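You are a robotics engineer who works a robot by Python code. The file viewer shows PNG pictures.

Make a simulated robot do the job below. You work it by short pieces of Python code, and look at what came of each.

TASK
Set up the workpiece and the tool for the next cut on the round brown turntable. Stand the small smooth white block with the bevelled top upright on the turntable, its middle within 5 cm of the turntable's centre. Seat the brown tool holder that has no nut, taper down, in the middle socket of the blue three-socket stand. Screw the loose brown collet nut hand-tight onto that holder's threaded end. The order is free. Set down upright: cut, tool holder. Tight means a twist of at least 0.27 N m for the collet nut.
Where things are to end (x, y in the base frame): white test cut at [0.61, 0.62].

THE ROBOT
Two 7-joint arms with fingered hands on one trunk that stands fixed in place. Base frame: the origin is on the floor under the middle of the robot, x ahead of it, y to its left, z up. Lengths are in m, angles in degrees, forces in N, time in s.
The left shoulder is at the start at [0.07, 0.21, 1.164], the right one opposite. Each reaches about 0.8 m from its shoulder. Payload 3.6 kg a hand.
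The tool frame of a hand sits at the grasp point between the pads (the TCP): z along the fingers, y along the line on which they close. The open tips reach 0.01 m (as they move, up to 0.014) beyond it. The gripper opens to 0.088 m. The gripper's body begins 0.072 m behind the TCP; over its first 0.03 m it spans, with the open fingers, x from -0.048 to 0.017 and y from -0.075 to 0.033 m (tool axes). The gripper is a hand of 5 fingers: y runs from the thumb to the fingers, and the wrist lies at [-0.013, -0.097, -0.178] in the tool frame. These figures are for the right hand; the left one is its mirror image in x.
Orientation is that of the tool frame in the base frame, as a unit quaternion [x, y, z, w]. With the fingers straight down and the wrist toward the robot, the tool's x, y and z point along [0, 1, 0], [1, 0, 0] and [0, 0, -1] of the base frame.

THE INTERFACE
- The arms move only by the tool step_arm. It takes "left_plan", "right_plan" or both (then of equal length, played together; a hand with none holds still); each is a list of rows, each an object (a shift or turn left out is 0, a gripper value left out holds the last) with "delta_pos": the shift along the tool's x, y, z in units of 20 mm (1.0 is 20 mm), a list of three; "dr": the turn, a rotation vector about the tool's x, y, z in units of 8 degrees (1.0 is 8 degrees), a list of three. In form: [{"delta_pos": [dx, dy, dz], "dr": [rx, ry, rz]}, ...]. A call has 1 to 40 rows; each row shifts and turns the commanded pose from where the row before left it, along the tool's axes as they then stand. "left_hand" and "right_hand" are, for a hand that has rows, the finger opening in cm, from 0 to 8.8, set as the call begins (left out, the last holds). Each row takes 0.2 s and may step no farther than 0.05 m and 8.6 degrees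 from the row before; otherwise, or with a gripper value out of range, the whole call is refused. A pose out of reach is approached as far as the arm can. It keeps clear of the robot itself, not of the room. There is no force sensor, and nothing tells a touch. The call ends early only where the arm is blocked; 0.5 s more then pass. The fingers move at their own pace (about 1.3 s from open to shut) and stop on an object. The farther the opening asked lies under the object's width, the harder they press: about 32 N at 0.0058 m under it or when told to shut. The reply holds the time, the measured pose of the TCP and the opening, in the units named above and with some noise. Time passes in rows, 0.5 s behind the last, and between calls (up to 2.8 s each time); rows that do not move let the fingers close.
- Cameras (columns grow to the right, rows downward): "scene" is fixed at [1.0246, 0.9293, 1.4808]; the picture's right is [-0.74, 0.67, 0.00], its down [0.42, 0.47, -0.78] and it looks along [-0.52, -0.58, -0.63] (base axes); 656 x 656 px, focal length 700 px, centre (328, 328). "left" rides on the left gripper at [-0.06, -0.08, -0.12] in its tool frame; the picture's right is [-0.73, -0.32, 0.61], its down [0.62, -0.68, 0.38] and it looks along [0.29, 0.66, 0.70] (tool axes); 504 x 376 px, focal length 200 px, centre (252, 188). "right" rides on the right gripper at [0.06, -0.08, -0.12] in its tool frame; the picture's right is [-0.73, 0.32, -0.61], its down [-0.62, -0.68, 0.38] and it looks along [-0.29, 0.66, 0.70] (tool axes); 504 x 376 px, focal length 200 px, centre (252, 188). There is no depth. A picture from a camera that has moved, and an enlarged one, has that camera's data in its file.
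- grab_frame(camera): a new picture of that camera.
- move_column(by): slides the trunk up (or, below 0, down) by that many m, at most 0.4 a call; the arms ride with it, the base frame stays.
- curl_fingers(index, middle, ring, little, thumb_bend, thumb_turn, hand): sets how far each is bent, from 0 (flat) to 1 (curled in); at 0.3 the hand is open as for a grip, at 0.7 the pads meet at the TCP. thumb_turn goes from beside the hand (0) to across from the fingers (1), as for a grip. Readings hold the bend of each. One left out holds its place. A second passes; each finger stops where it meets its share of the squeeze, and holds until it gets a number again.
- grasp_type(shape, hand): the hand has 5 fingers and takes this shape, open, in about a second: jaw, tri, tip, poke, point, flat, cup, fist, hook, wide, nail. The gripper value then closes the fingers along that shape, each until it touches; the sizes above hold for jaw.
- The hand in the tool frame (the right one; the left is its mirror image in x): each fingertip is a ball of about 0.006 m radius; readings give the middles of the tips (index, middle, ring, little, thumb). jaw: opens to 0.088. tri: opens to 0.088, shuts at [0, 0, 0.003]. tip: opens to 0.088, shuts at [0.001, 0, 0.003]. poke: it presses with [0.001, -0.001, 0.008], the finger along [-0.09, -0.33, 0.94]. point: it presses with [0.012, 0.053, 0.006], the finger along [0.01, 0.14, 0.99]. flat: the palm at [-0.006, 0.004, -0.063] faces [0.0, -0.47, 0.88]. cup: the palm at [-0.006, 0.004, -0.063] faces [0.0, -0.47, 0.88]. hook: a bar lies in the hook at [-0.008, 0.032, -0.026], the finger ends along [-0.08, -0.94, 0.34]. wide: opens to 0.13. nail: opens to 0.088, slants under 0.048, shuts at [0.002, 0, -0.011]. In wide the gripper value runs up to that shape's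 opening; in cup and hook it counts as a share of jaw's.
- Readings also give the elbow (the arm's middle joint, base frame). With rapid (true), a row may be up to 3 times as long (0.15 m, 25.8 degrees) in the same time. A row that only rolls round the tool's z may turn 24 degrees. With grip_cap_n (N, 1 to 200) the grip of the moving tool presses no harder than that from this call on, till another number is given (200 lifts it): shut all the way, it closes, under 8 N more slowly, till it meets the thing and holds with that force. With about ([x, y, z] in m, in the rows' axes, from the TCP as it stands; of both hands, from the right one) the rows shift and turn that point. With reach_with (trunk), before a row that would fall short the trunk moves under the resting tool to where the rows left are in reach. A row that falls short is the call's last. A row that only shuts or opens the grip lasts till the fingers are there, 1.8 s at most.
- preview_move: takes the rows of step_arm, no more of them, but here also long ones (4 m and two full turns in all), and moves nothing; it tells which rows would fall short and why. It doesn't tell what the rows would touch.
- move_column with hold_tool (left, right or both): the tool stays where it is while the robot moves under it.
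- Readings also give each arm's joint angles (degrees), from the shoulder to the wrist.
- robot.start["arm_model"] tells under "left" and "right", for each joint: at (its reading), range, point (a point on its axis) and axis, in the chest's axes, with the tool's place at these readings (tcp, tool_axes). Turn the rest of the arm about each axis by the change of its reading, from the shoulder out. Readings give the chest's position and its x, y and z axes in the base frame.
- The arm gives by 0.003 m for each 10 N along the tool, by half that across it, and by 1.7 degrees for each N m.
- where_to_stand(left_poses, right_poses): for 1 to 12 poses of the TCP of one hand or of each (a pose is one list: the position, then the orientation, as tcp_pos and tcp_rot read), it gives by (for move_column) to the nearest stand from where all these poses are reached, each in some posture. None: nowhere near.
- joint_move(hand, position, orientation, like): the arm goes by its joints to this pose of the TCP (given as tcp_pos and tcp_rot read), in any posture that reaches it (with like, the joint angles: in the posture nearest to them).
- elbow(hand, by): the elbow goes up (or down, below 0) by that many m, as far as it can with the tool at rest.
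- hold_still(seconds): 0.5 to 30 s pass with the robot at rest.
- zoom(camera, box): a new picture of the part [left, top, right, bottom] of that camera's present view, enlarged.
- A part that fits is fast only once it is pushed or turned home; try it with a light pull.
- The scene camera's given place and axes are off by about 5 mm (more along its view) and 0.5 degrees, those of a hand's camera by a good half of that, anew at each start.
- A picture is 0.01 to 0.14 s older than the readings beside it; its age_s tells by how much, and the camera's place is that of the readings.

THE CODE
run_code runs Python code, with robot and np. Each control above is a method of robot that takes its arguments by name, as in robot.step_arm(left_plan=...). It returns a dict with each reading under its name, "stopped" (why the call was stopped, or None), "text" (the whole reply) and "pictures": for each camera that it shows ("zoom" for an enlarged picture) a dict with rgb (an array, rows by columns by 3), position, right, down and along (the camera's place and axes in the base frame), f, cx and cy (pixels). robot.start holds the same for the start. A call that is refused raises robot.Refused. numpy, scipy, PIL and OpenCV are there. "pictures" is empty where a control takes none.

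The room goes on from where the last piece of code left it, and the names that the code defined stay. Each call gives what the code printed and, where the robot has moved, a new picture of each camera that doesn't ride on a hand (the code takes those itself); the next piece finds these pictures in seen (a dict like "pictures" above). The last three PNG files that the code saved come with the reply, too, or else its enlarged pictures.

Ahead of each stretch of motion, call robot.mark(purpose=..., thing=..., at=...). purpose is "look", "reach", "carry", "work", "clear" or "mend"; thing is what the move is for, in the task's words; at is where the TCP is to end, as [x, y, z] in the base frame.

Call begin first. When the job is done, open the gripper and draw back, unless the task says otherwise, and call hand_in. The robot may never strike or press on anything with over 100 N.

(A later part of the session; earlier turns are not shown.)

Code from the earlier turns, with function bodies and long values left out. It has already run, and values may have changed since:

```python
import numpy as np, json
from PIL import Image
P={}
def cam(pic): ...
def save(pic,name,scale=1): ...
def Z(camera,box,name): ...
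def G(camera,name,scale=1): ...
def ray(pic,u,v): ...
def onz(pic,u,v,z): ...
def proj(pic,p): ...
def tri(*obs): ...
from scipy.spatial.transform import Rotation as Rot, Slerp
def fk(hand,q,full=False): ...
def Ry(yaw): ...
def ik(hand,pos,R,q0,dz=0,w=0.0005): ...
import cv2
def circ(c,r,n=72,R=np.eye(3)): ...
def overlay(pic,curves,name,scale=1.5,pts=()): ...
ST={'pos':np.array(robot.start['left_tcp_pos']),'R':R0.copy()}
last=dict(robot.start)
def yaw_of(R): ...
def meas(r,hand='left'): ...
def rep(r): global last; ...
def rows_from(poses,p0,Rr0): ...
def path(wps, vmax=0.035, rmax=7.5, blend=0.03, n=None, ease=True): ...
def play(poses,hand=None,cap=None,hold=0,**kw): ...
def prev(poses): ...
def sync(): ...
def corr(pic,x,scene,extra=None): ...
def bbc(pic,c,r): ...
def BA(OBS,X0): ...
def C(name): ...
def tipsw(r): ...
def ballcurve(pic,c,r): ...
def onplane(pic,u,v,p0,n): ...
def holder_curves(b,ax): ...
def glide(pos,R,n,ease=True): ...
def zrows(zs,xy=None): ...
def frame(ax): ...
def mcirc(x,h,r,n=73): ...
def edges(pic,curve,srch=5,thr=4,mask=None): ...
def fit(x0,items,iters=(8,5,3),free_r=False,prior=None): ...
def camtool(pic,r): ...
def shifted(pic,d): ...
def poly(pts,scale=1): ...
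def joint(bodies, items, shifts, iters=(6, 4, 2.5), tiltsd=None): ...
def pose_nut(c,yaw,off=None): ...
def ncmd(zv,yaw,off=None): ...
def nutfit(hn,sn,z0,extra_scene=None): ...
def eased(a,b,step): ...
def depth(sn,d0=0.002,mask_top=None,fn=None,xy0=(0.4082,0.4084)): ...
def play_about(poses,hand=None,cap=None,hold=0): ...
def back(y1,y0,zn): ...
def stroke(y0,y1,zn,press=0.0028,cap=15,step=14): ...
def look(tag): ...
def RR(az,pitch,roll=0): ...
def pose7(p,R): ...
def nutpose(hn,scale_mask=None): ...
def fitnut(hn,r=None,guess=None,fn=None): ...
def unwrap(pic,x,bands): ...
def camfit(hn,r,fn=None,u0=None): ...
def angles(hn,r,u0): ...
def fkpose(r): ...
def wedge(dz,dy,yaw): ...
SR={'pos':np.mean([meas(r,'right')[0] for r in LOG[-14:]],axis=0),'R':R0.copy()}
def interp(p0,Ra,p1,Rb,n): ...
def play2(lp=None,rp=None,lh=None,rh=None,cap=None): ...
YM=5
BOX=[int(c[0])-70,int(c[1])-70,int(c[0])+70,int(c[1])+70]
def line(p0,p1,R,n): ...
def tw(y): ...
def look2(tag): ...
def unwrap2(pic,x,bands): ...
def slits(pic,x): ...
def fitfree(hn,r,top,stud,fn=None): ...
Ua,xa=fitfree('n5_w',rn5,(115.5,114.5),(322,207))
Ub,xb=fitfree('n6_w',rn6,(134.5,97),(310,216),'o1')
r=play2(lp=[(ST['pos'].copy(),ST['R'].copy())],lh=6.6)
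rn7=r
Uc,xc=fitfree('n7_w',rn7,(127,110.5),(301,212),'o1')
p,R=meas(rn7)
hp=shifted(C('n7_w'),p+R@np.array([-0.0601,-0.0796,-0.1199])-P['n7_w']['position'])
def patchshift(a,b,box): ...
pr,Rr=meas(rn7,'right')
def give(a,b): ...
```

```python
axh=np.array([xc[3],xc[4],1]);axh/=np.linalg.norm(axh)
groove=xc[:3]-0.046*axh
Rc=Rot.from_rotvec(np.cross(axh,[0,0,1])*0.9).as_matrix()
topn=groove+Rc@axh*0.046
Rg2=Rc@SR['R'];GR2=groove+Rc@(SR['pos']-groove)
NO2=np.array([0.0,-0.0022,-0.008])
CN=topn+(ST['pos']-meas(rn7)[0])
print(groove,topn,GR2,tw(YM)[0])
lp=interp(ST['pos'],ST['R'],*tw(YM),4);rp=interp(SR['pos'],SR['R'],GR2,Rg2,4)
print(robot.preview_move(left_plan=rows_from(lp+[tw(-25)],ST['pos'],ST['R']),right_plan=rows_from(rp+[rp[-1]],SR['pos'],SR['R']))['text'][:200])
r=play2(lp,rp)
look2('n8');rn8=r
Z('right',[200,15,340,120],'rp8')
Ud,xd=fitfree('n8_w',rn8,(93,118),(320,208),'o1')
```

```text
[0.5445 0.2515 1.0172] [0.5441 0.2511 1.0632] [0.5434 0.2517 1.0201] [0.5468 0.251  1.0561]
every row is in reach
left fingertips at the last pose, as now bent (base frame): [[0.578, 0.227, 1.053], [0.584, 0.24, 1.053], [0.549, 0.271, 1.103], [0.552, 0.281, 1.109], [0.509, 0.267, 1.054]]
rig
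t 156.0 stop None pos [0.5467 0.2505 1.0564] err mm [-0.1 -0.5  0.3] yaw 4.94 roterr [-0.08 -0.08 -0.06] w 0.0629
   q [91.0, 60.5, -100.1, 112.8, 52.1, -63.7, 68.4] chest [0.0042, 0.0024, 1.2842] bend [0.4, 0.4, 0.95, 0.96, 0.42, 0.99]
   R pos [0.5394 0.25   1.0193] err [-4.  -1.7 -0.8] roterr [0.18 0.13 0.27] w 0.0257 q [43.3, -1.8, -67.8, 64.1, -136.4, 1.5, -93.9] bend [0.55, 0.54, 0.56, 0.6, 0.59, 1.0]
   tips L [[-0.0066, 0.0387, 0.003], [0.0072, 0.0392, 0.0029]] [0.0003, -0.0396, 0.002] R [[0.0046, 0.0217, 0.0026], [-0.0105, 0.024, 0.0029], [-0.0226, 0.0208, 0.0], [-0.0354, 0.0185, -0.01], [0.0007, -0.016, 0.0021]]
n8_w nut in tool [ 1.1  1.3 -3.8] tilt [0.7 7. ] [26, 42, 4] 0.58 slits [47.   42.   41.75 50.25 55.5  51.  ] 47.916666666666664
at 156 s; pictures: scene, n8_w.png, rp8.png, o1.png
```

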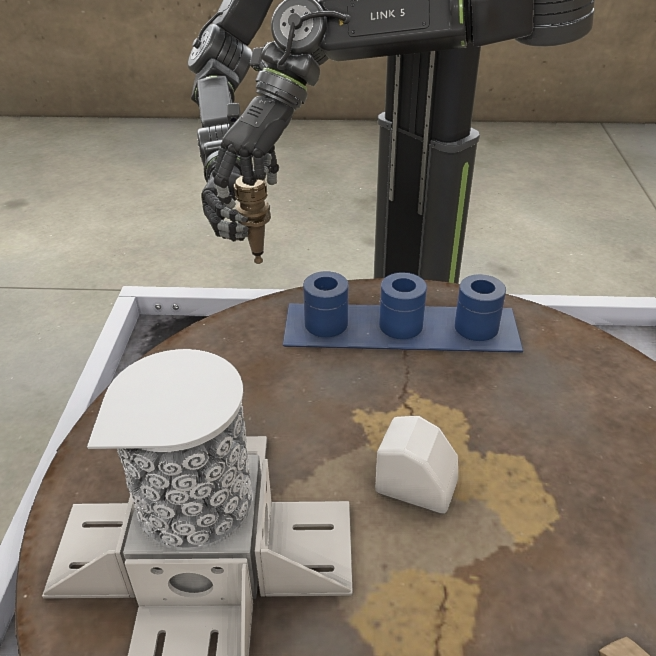

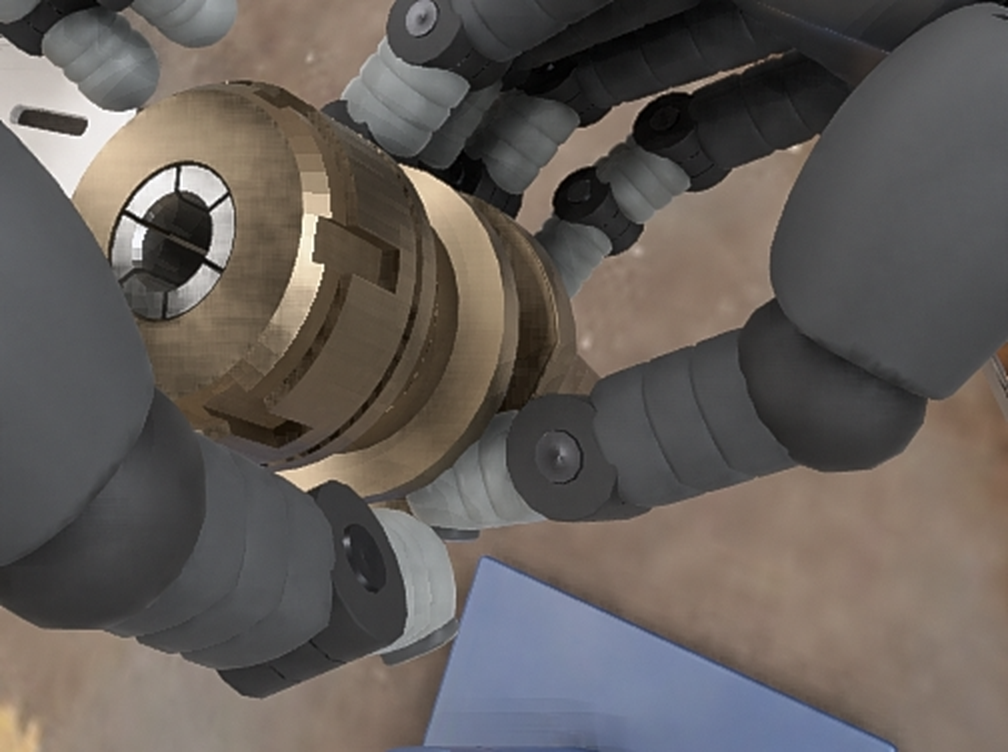

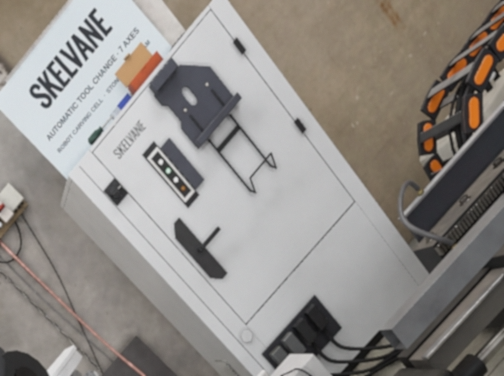

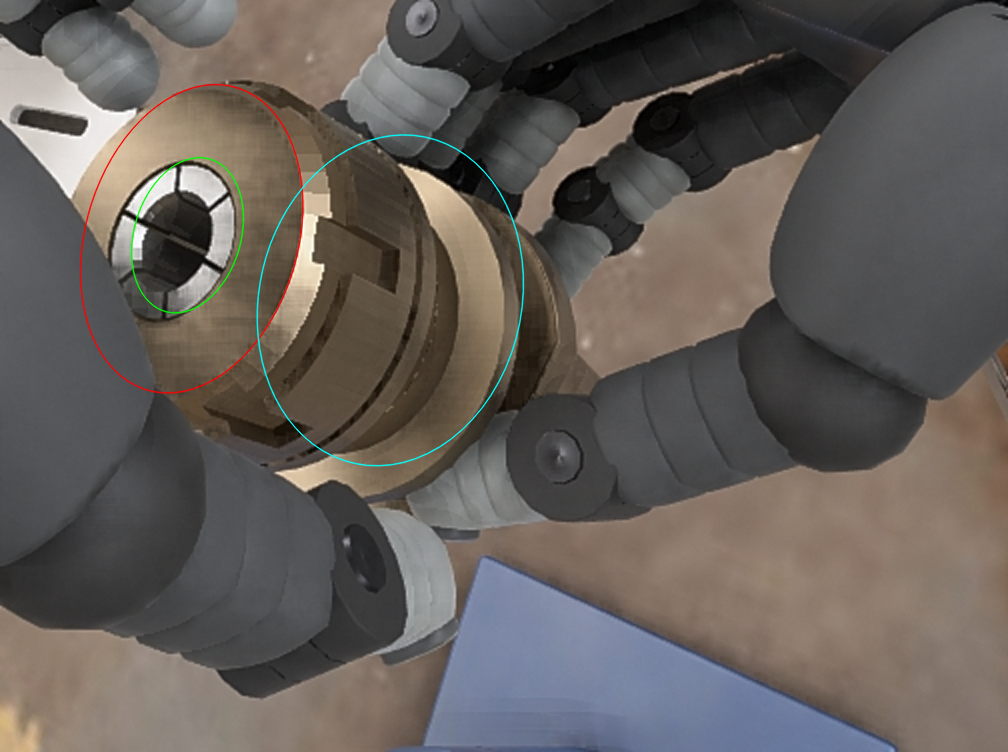

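```python
r=play2(lp=[tw(YM)]*6,lh=0,cap=30)
Z('right',[200,15,340,120],'rp9');Z('left',[222,185,374,298],'n9_w');rn9=r
r=play2(lp=[tw(YM-a) for a in (3,8,13,18,21,22)])
Z('right',[200,15,340,120],'rp10')
look2('n10');rn10=r
def give2(a,b):
    box=(120,60,300,250);uv=np.array([210,155]);o,d=ray(P[a],*uv);X=o+d*2.0
    per=proj(P[a],pr+Rot.from_euler('z',1,degrees=True).as_matrix()@(X-pr))-proj(P[a],X)
    x0,y0,x1,y1=box;A=P[a]['rgb'][y0:y1,x0:x1].astype(np.float32).mean(2);B=P[b]['rgb'][y0-30:y1+30,x0-30:x1+30].astype(np.float32).mean(2)
    A=cv2.resize(A,None,fx=4,fy=4,interpolation=cv2.INTER_CUBIC);B=cv2.resize(B,None,fx=4,fy=4,interpolation=cv2.INTER_CUBIC)
    _,mx,_,loc=cv2.minMaxLoc(cv2.matchTemplate(B,A,cv2.TM_CCOEFF_NORMED));s=np.array(loc)/4-30
    print(a,b,'per',np.round(per,1),'shift',s,round(mx,2),'deg',round(s@per/(per@per),2),'Nm',round(s@per/(per@per)/1.7,2))
give2('rp8','rp9');give2('rp8','rp10')
```

```text
t 158.6 stop None pos [0.5466 0.2506 1.0563] err mm [-0.2 -0.4  0.2] yaw 4.94 roterr [-0.08 -0.08 -0.06] w 0.0279
   q [91.0, 60.5, -100.1, 112.7, 52.2, -63.7, 68.2] chest [0.0042, 0.0023, 1.2842] bend [0.56, 0.56, 1.0, 1.0, 0.57, 1.0]
   R pos [0.542  0.25   1.0189] err [-1.4 -1.7 -1.2] roterr [0.18 0.13 0.27] w 0.027 q [43.5, -1.7, -68.1, 63.9, -136.1, 1.2, -93.8] bend [0.55, 0.54, 0.55, 0.6, 0.59, 1.0]
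   tips L [[-0.0069, 0.0216, 0.003], [0.0084, 0.0229, 0.0036]] [0.0012, -0.0234, 0.0021] R [[0.0046, 0.0217, 0.0026], [-0.0105, 0.024, 0.0029], [-0.0234, 0.0219, 0.0], [-0.0354, 0.0185, -0.01], [-0.0002, -0.0175, 0.0018]]
t 160.2 stop None pos [0.5467 0.2501 1.0568] err mm [-0.  -0.   0.7] yaw -16.58 roterr [0.25 0.04 0.42] w 0.0279
   q [90.9, 63.7, -99.8, 109.3, 64.5, -50.4, 38.9] chest [0.0042, 0.0024, 1.2842] bend [0.55, 0.57, 1.0, 1.0, 0.55, 0.98]
   R pos [0.5426 0.2478 1.0179] err [-0.8 -3.9 -2.2] roterr [ 0.16  0.11 -0.42] w 0.0252 q [42.5, -2.0, -66.5, 64.2, -137.0, 2.0, -94.5] bend [0.56, 0.56, 0.56, 0.6, 0.59, 1.0]
   tips L [[-0.0059, 0.0225, 0.0034], [0.0102, 0.0214, 0.0029]] [-0.005, -0.0229, 0.0012] R [[0.0045, 0.0212, 0.0032], [-0.0088, 0.0222, 0.0023], [-0.0226, 0.0207, -0.0007], [-0.0354, 0.0185, -0.01], [-0.0002, -0.0175, 0.0018]]
rp8 rp9 per [-10.1  11.7] shift [ 0.25 -0.25] 1.0 deg -0.02 Nm -0.01
rp8 rp10 per [-10.1  11.7] shift [-6.25  7.  ] 0.99 deg 0.61 Nm 0.36
at 160 s; pictures: scene, n10_s.png, n10_r.png, n10_w.png
```

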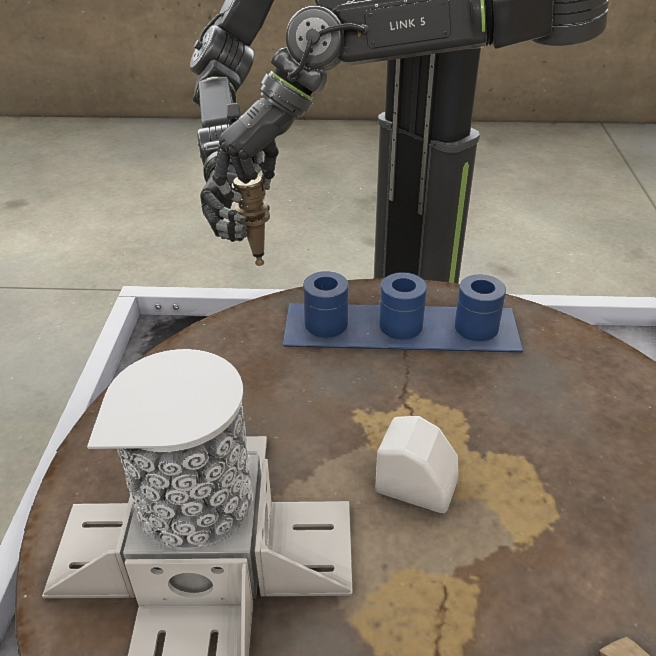

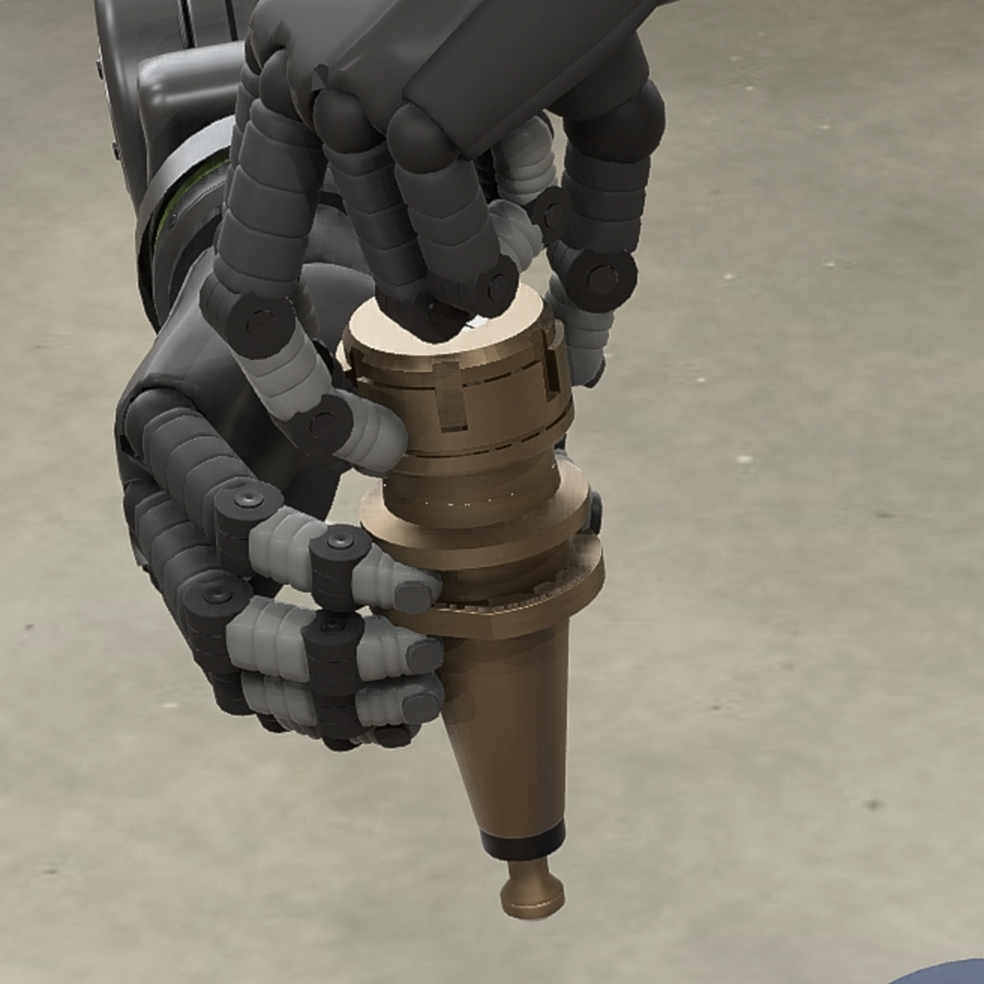

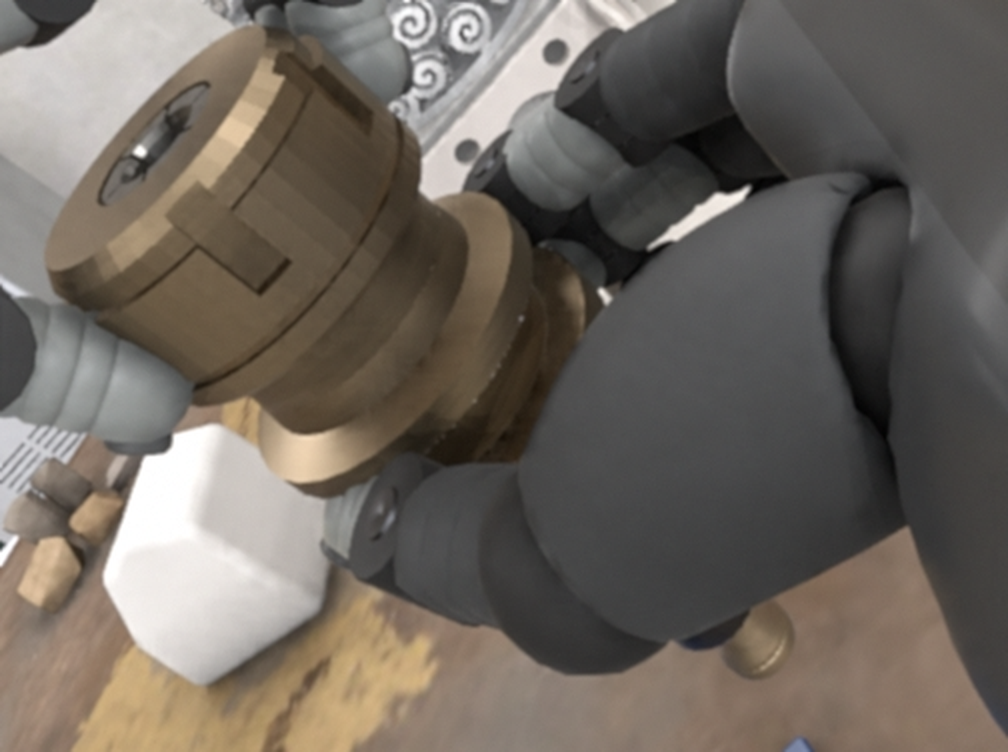

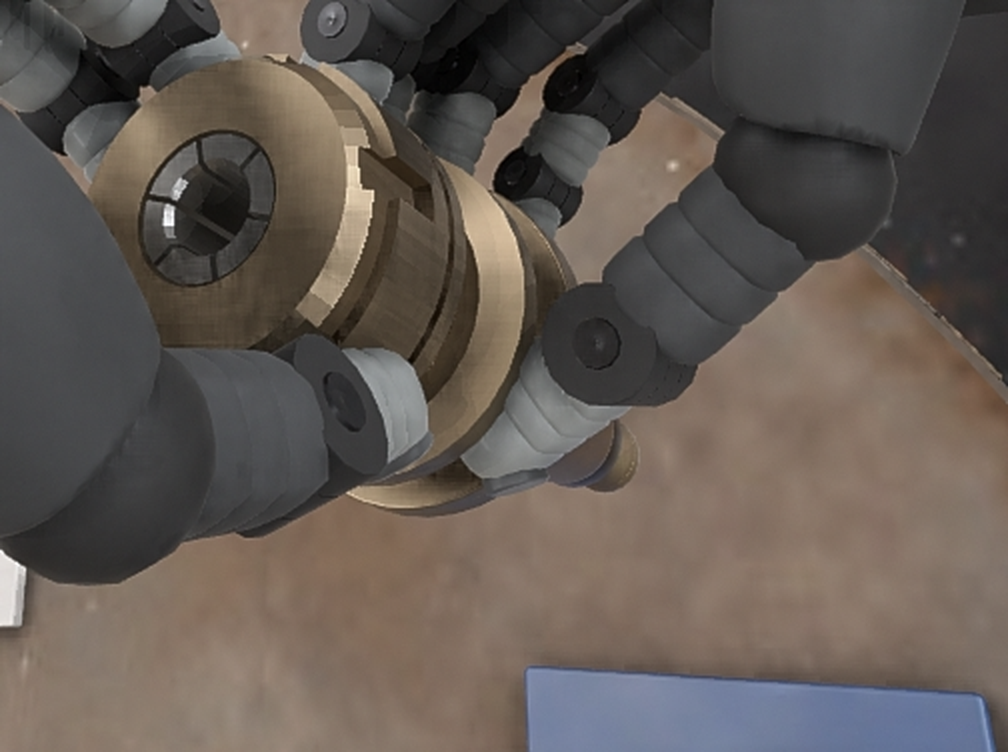

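```python
Ue,xe=fitfree('n10_w',rn10,(103.5,104),(303,228))
r=play2(lp=[tw(YM-a) for a in (25,29,32)])
Z('right',[200,15,340,120],'rp11')
look2('n11');rn11=r
give2('rp8','rp11')
```

```text
n10_w nut in tool [-5.2 -1.  -8.5] tilt [ 0.6 -4.6] [42, 71, 10] 0.5 slits [28.75 28.25 28.75 28.75 29.5  29.  ] 28.833333333333332
t 161.4 stop None pos [0.5465 0.252  1.0572] err mm [-0.1  2.2  1.1] yaw -25.99 roterr [-0.04 -0.16  1.01] w 0.0267
   q [90.6, 64.5, -99.4, 106.7, 73.7, -46.3, 22.8] chest [0.0041, 0.0025, 1.2842] bend [0.55, 0.56, 1.0, 1.0, 0.55, 1.0]
   R pos [0.5429 0.25   1.0189] err [-0.5 -1.7 -1.2] roterr [-0.07  0.09 -0.64] w 0.0245 q [42.3, -2.4, -66.1, 64.0, -137.3, 2.3, -94.8] bend [0.57, 0.56, 0.57, 0.6, 0.59, 1.0]
   tips L [[-0.0073, 0.0232, 0.0025], [0.0078, 0.0208, 0.0028]] [0.0022, -0.0225, 0.0019] R [[0.0045, 0.0212, 0.0032], [-0.0088, 0.0222, 0.0023], [-0.0226, 0.0207, -0.0007], [-0.0354, 0.0185, -0.01], [0.0007, -0.0183, 0.0026]]
rp8 rp11 per [-10.1  11.7] shift [-7.25  7.75] 0.99 deg 0.69 Nm 0.4
at 161 s; pictures: scene, n11_s.png, n11_r.png, n11_w.png
```

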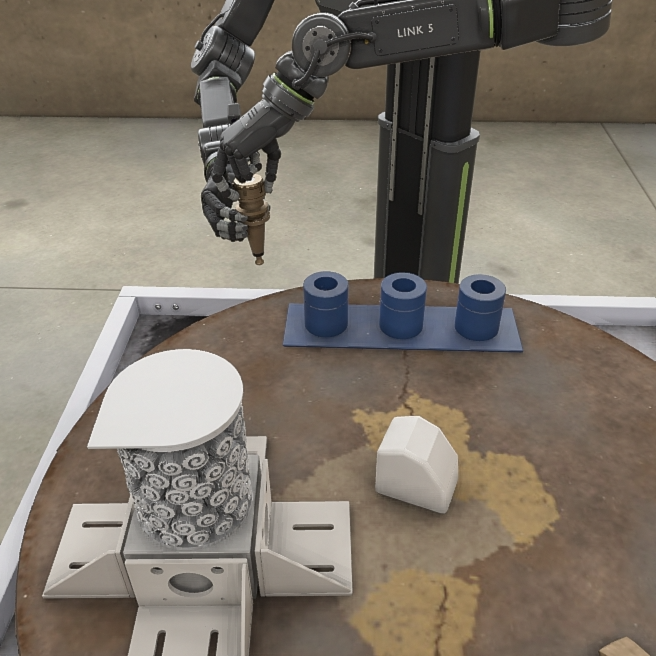

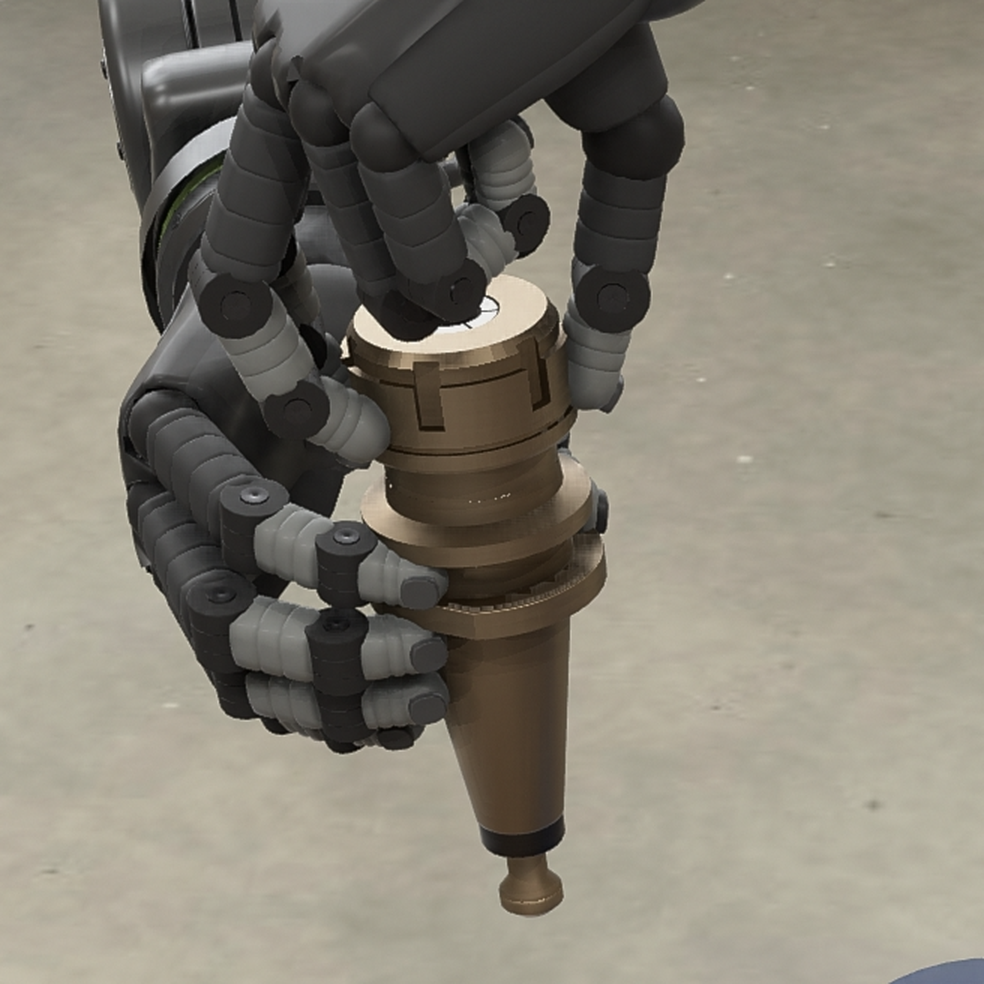

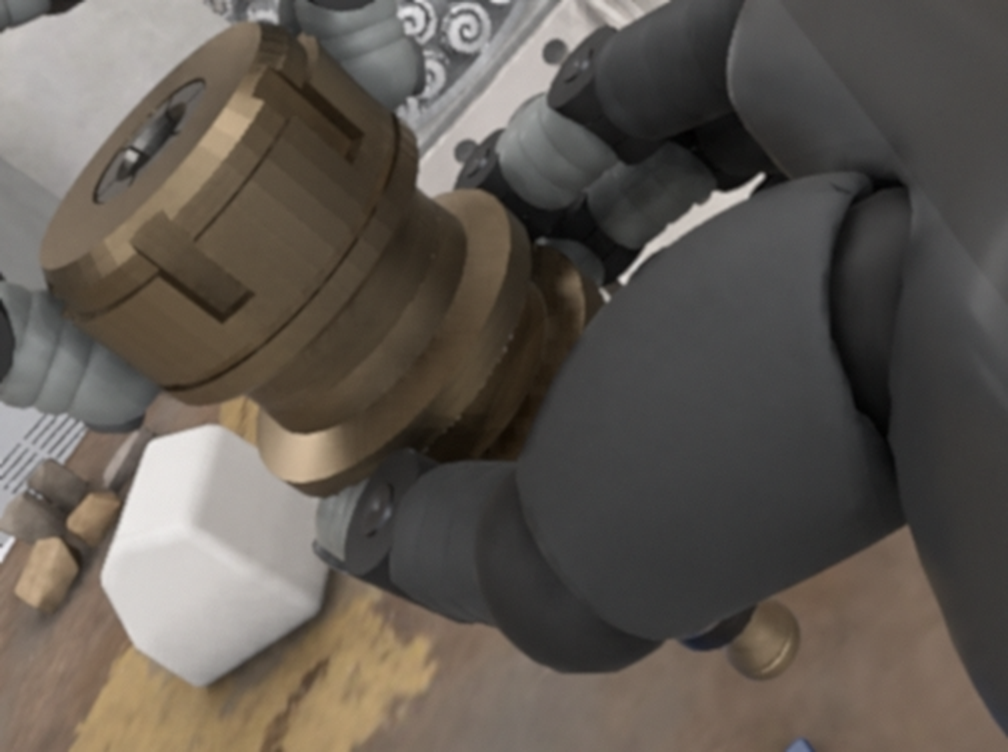

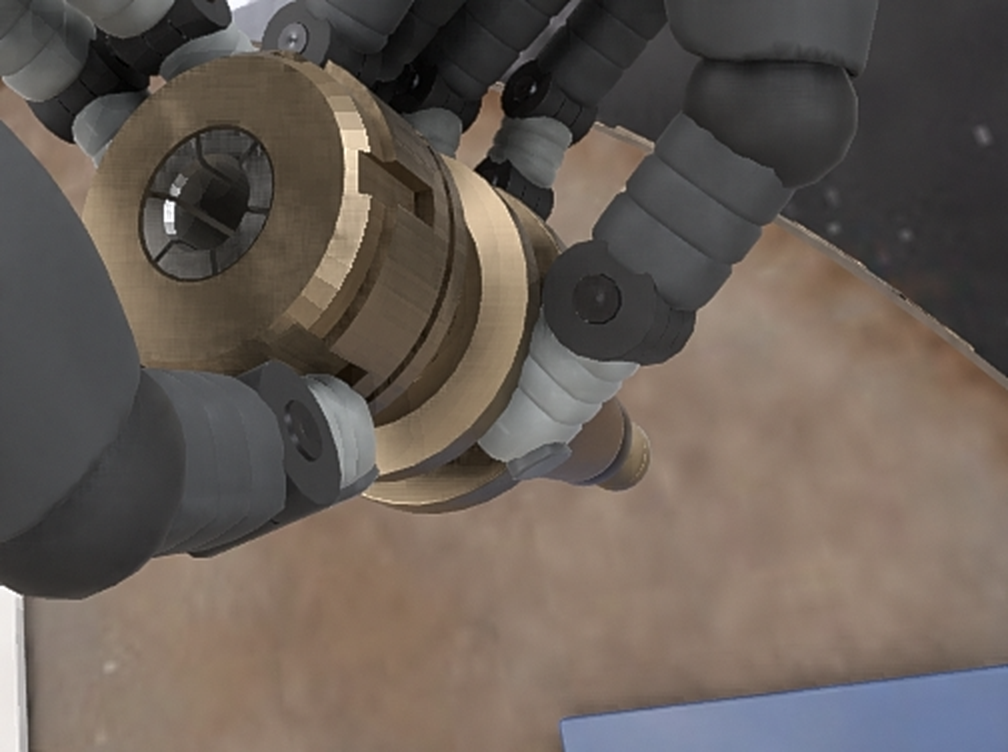

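```python
Uf,xf=fitfree('n11_w',rn11,(103,101.5),(310,228),'o1')
Image.fromarray(np.vstack([Uc,Ue,Uf])[:,600:1100]).resize((1500,1179),Image.LANCZOS).save('o2.png')
```

```text
n11_w nut in tool [-5.1  0.  -8. ] tilt [ 0.6 -4.1] [43, 66, 11] 0.59 slits [21.75 20.   18.75 18.75 19.25 21.5 ] 20.0
at 161 s; pictures: o1.png, o2.png
```

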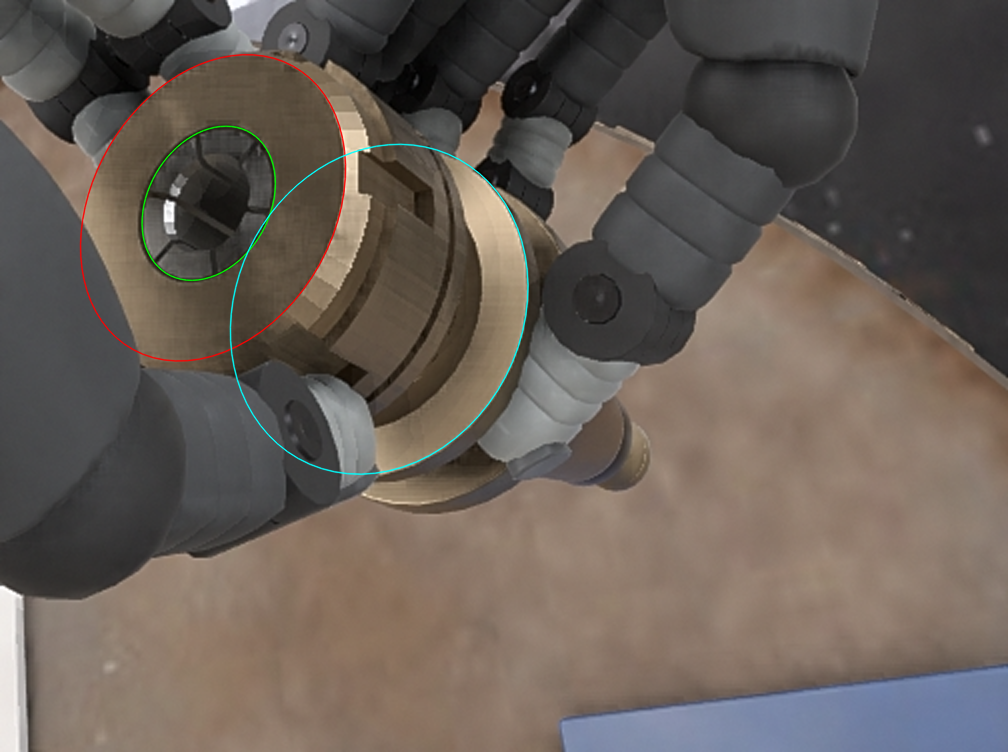

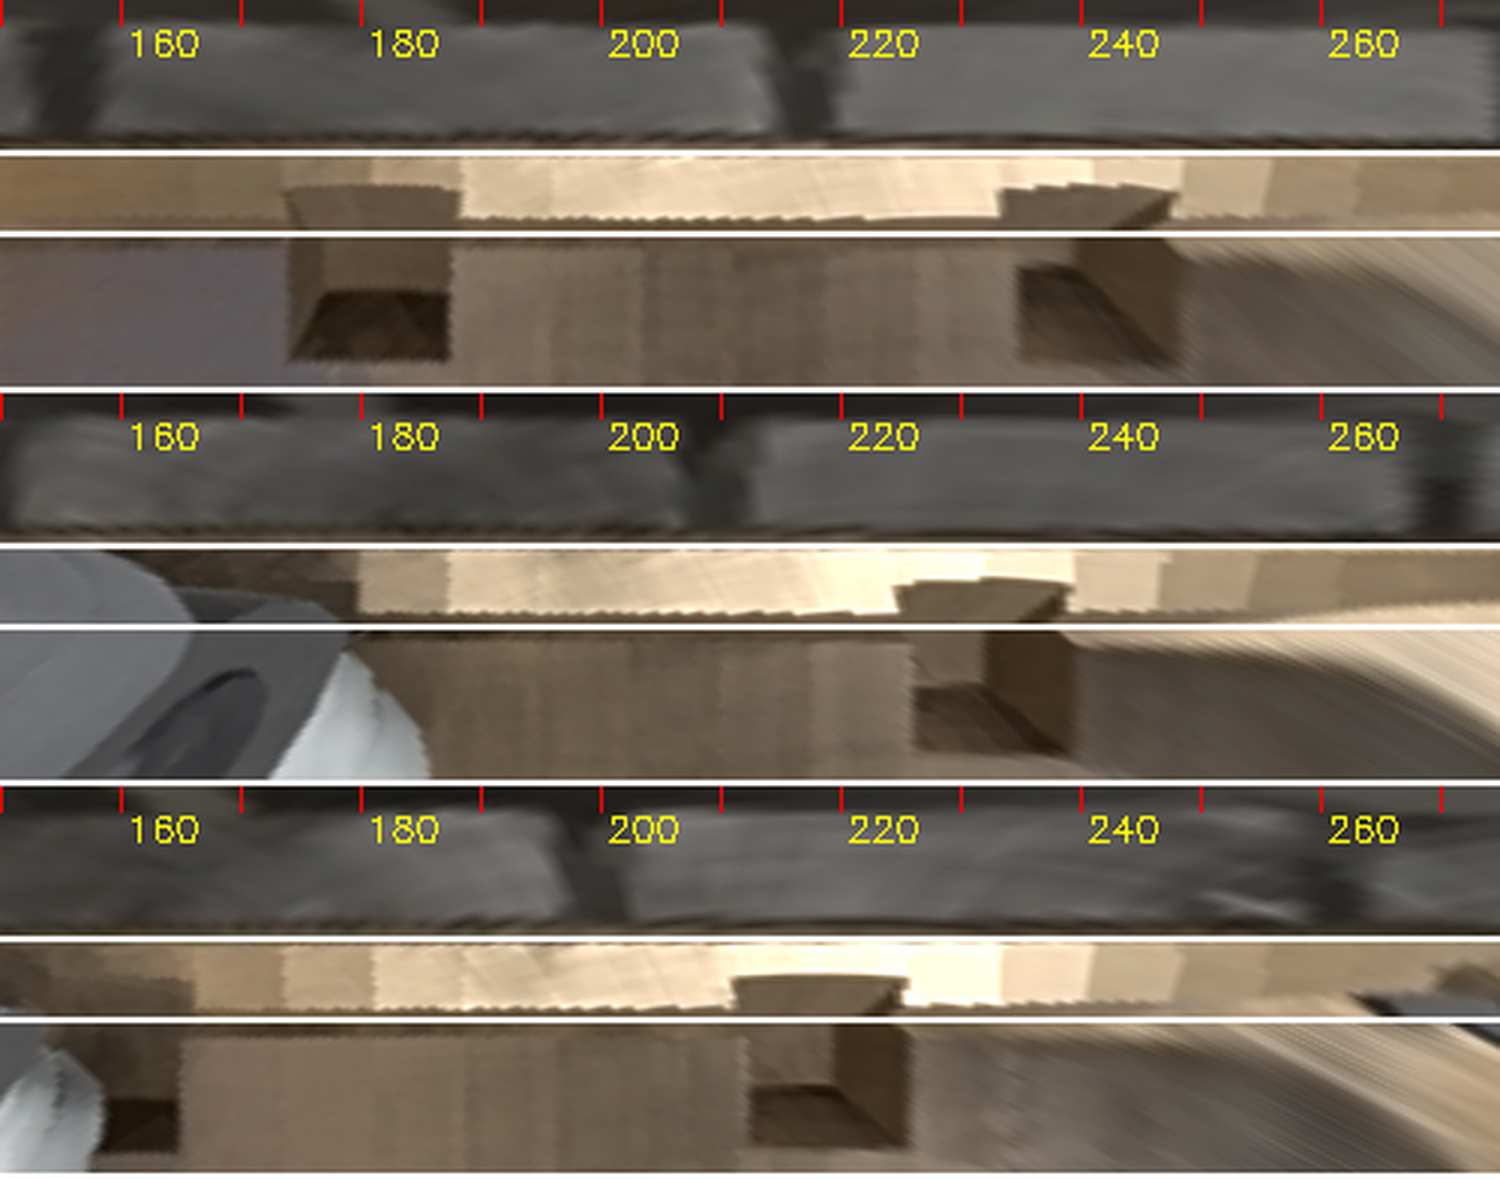

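```python
robot.mark(purpose='clear',thing='tool holder (right hand)',at=[0.555,0.14,1.03])
r=play2(lp=[(ST['pos'].copy(),ST['R'].copy())]*3,lh=0,cap=16)
r=play2(rp=[(SR['pos'].copy(),SR['R'].copy())]*2,rh=3.6)
look2('n12');rn12=r
```

```text
t 163.3 stop None pos [0.5452 0.2505 1.057 ] err mm [-1.4  0.7  0.9] yaw -26.24 roterr [ 0.12 -0.2   0.76] w 0.0307
   q [90.6, 64.5, -99.4, 106.9, 73.7, -46.3, 22.7] chest [0.0042, 0.0025, 1.2842] bend [0.54, 0.56, 1.0, 1.0, 0.55, 1.0]
   R pos [0.5424 0.2498 1.019 ] err [-1.  -1.9 -1.1] roterr [ 0.05 -0.01 -0.41] w 0.0244 q [42.6, -2.1, -66.8, 64.0, -136.9, 1.9, -94.5] bend [0.57, 0.56, 0.57, 0.6, 0.59, 1.0]
   tips L [[-0.008, 0.0235, 0.0045], [0.0078, 0.0208, 0.0028]] [0.0022, -0.0225, 0.0019] R [[0.005, 0.0203, 0.0032], [-0.0088, 0.0222, 0.0023], [-0.0226, 0.0207, -0.0007], [-0.0354, 0.0185, -0.01], [-0.0004, -0.0185, 0.0023]]
t 164.9 stop None pos [0.5452 0.2505 1.0565] err mm [-1.4  0.7  0.4] yaw -26.82 roterr [ 0.06 -0.1   0.18] w 0.031
   q [90.5, 64.5, -99.4, 106.7, 74.4, -46.0, 21.6] chest [0.0042, 0.0024, 1.2842] bend [0.55, 0.56, 1.0, 1.0, 0.6, 1.0]
   R pos [0.5412 0.2498 1.0205] err [-2.2 -1.9  0.4] roterr [0.19 0.02 0.16] w 0.0349 q [43.4, -1.8, -67.9, 64.1, -136.3, 1.4, -93.9] bend [0.54, 0.53, 0.53, 0.54, 0.56, 1.0]
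   tips L [[-0.0082, 0.021, 0.003], [0.0072, 0.0213, 0.0021]] [0.0011, -0.024, 0.0009] R [[0.0048, 0.023, 0.0031], [-0.01, 0.0252, 0.0017], [-0.0224, 0.0243, 0.0005], [-0.0358, 0.0255, -0.0105], [-0.0011, -0.0175, 0.0013]]
at 165 s; pictures: scene, n12_s.png, n12_r.png, n12_w.png
```

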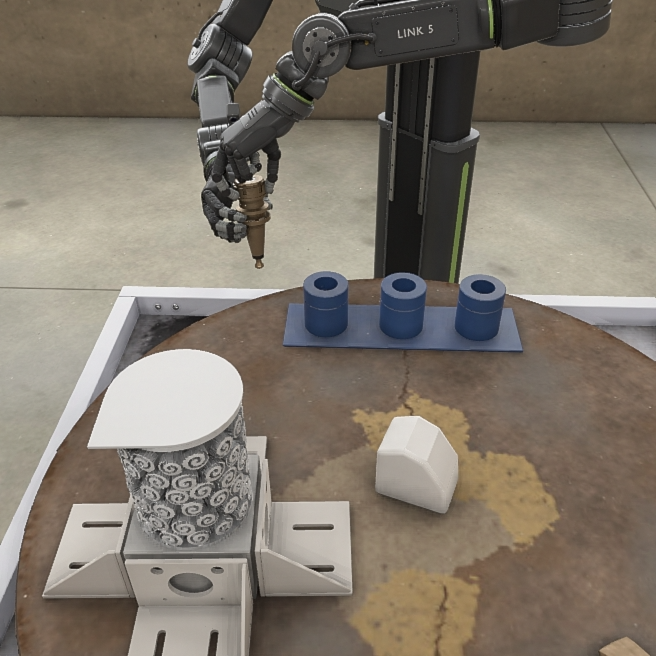

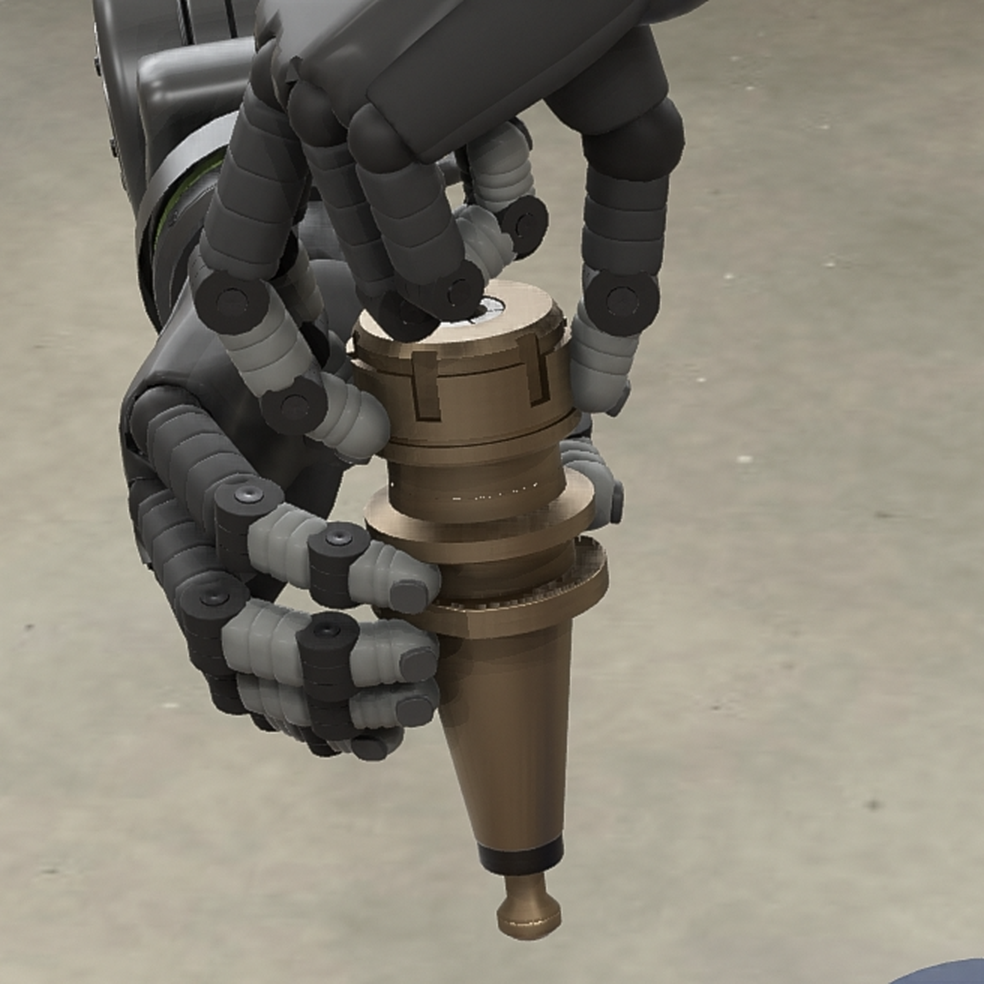

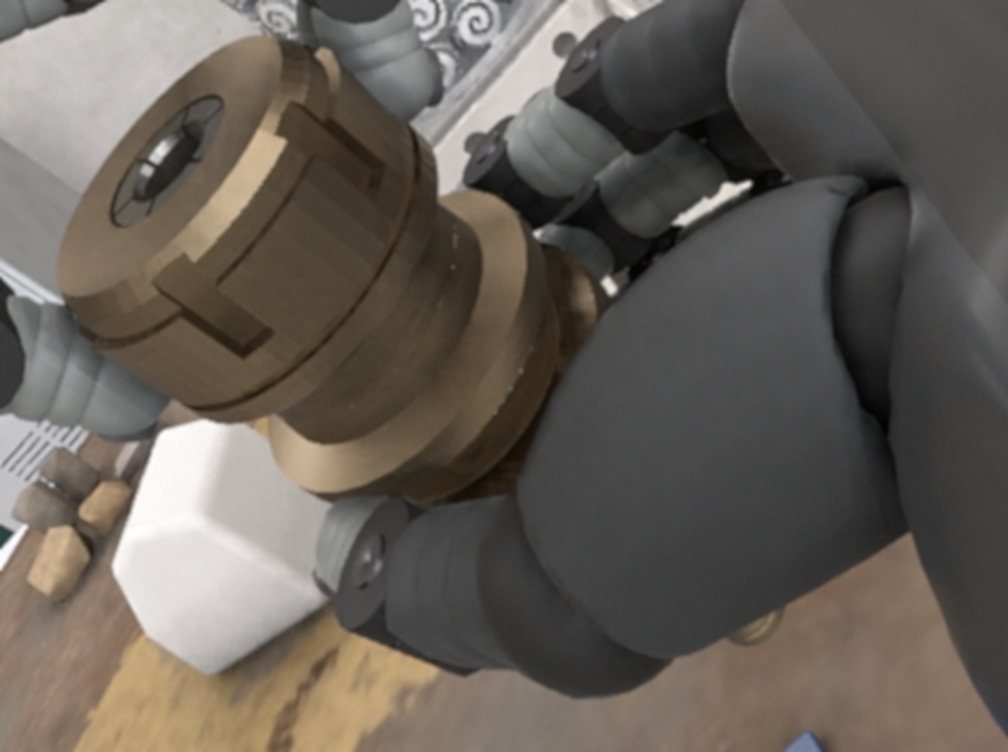

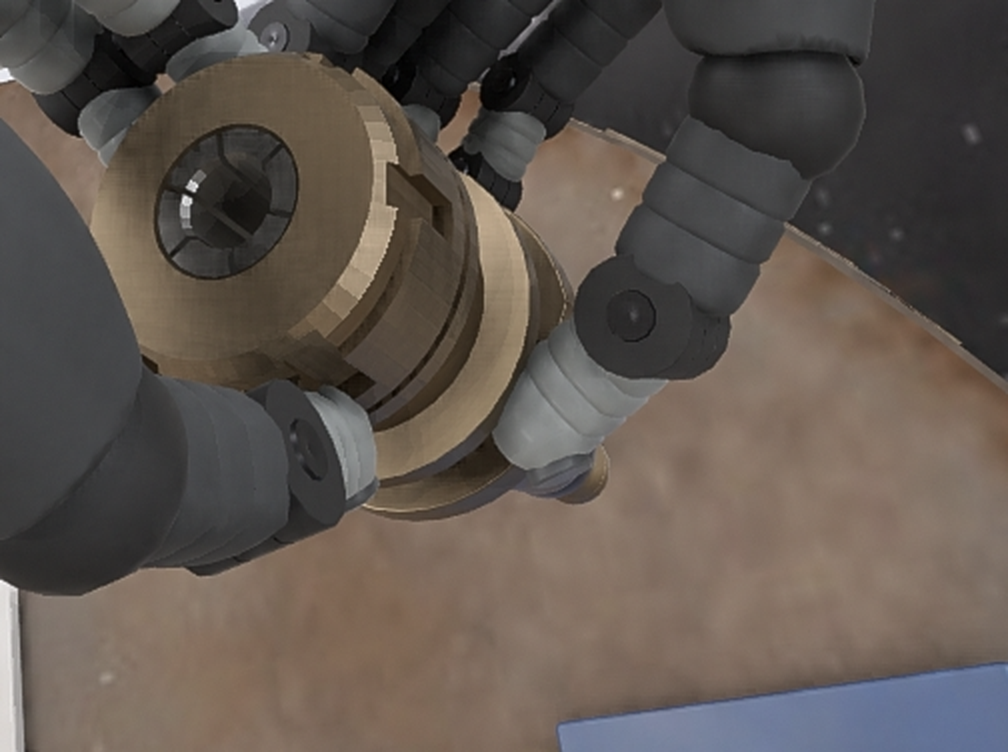

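```python
import inspect
print(ST, SR)
print(fitfree('n12_w',rn12,(113.5,101),(292,235),'o1'))
```

```text
{'pos': array([0.5466, 0.2498, 1.0561]), 'R': array([[ 0.454,  0.891,  0.   ],
       [ 0.891, -0.454,  0.   ],
       [ 0.   ,  0.   , -1.   ]])} {'pos': array([0.5434, 0.2517, 1.0201]), 'R': array([[ 0.0627,  0.994 , -0.0893],
       [ 0.0739,  0.0846,  0.9937],
       [ 0.9953, -0.0689, -0.0681]])}
n12_w nut in tool [-7.6 -2.2 -8.8] tilt [-2.9 -7.5] [33, 70, 11] 0.44 slits [17.75 17.25 17.   16.75 16.25 15.75] 16.791666666666668
(array([[[255,   0,   0],
        [150, 149, 147],
        [159, 158, 156],
        ...,
        [123, 121, 119],
        [128, 127, 124],
        [135, 134, 131]],

       [[255,   0,   0],
        [148, 147, 144],
        [158, 157, 155],
        ...,
        [127, 126, 123],
        [128, 127, 124],
        [130, 129, 127]],

       [[255,   0,   0],
        [139, 138, 135],
        [150, 149, 147],
        ...,
        [131, 130, 127],
        [132, 131, 128],
        [134, 132, 129]],

       ...,

       [[ 74,  72,  68],
        [ 75,  73,  69],
        [ 76,  73,  71],
        ...,
        [ 70,  68,  65],
        [ 71,  69,  65],
        [ 73,  70,  67]],

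       [[255, 255, 255],
        [255, 255, 255],
        [255, 255, 255],
        ...,
        [255, 255, 255],
        [255, 255, 255],
        [255, 255, 255]],

       [[255, 255, 255],
        [255, 255, 255],
        [255, 255, 255],
        ...,
        [255, 255, 255],
        [255, 255, 255],
        [255, 255, 255]]], shape=(131, 1440, 3), dtype=uint8), array([ 0.5398,  0.2447,  1.0653, -0.0513, -0.1311]))
at 165 s; pictures: o1.png
```

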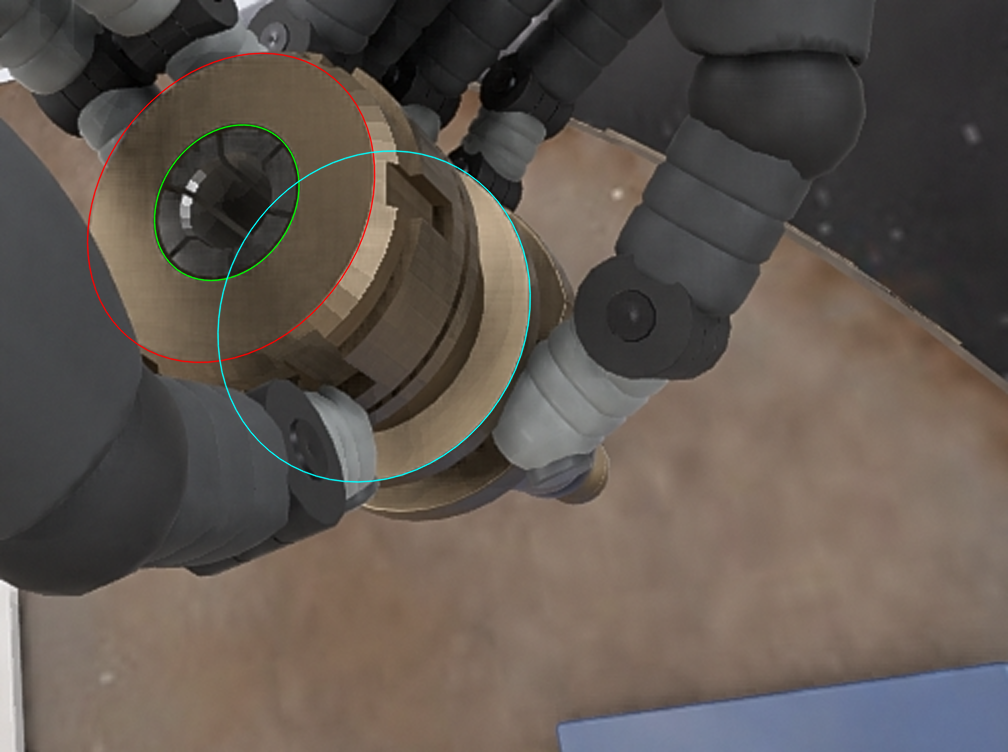

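```python
look2('p1')
print(BOX)
print(last if not isinstance(last,dict) else {k:v for k,v in last.items() if k not in('pictures','text')})
```

```text
[184, 135, 324, 275]
{'stopped': None, 't': 164.9, 'left_tcp_pos': [0.5452, 0.2505, 1.0565], 'left_tcp_rot': [0.852, 0.524, 0.001, 0.0], 'left_grip_width': 0.031, 'left_shape': 'tri', 'left_bend': [0.55, 0.56, 1.0, 1.0, 0.6, 1.0], 'left_fingertips': [[-0.0082, 0.021, 0.003], [0.0072, 0.0213, 0.0021], [0.0204, -0.004, -0.055], [0.0317, -0.0035, -0.059], [0.0011, -0.024, 0.0009]], 'left_joint angles': [90.5, 64.5, -99.4, 106.7, 74.4, -46.0, 21.6], 'left_elbow': [0.2295, 0.4734, 1.2801], 'right_tcp_pos': [0.5412, 0.2498, 1.0205], 'right_tcp_rot': [0.51, 0.522, 0.443, -0.521], 'right_grip_width': 0.0349, 'right_shape': 'jaw', 'right_bend': [0.54, 0.53, 0.53, 0.54, 0.56, 1.0], 'right_fingertips': [[0.0048, 0.023, 0.0031], [-0.01, 0.0252, 0.0017], [-0.0224, 0.0243, 0.0005], [-0.0358, 0.0255, -0.0105], [-0.0011, -0.0175, 0.0013]], 'right_joint angles': [43.4, -1.8, -67.9, 64.1, -136.3, 1.4, -93.9], 'right_elbow': [0.289, -0.1762, 1.069], "right joints allow a turn about the tool's z of": [90.0, -40.0], 'trunk travel left (down, up)': [-0.822, 0.118], 'chest position': [0.0042, 0.0024, 1.2842], 'chest axes': [[1.0, 0.0, -0.0035], [0.0, 1.0, -0.0019], [0.0035, 0.0019, 1.0]]}
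at 165 s; pictures: p1_s.png, p1_r.png, p1_w.png
```

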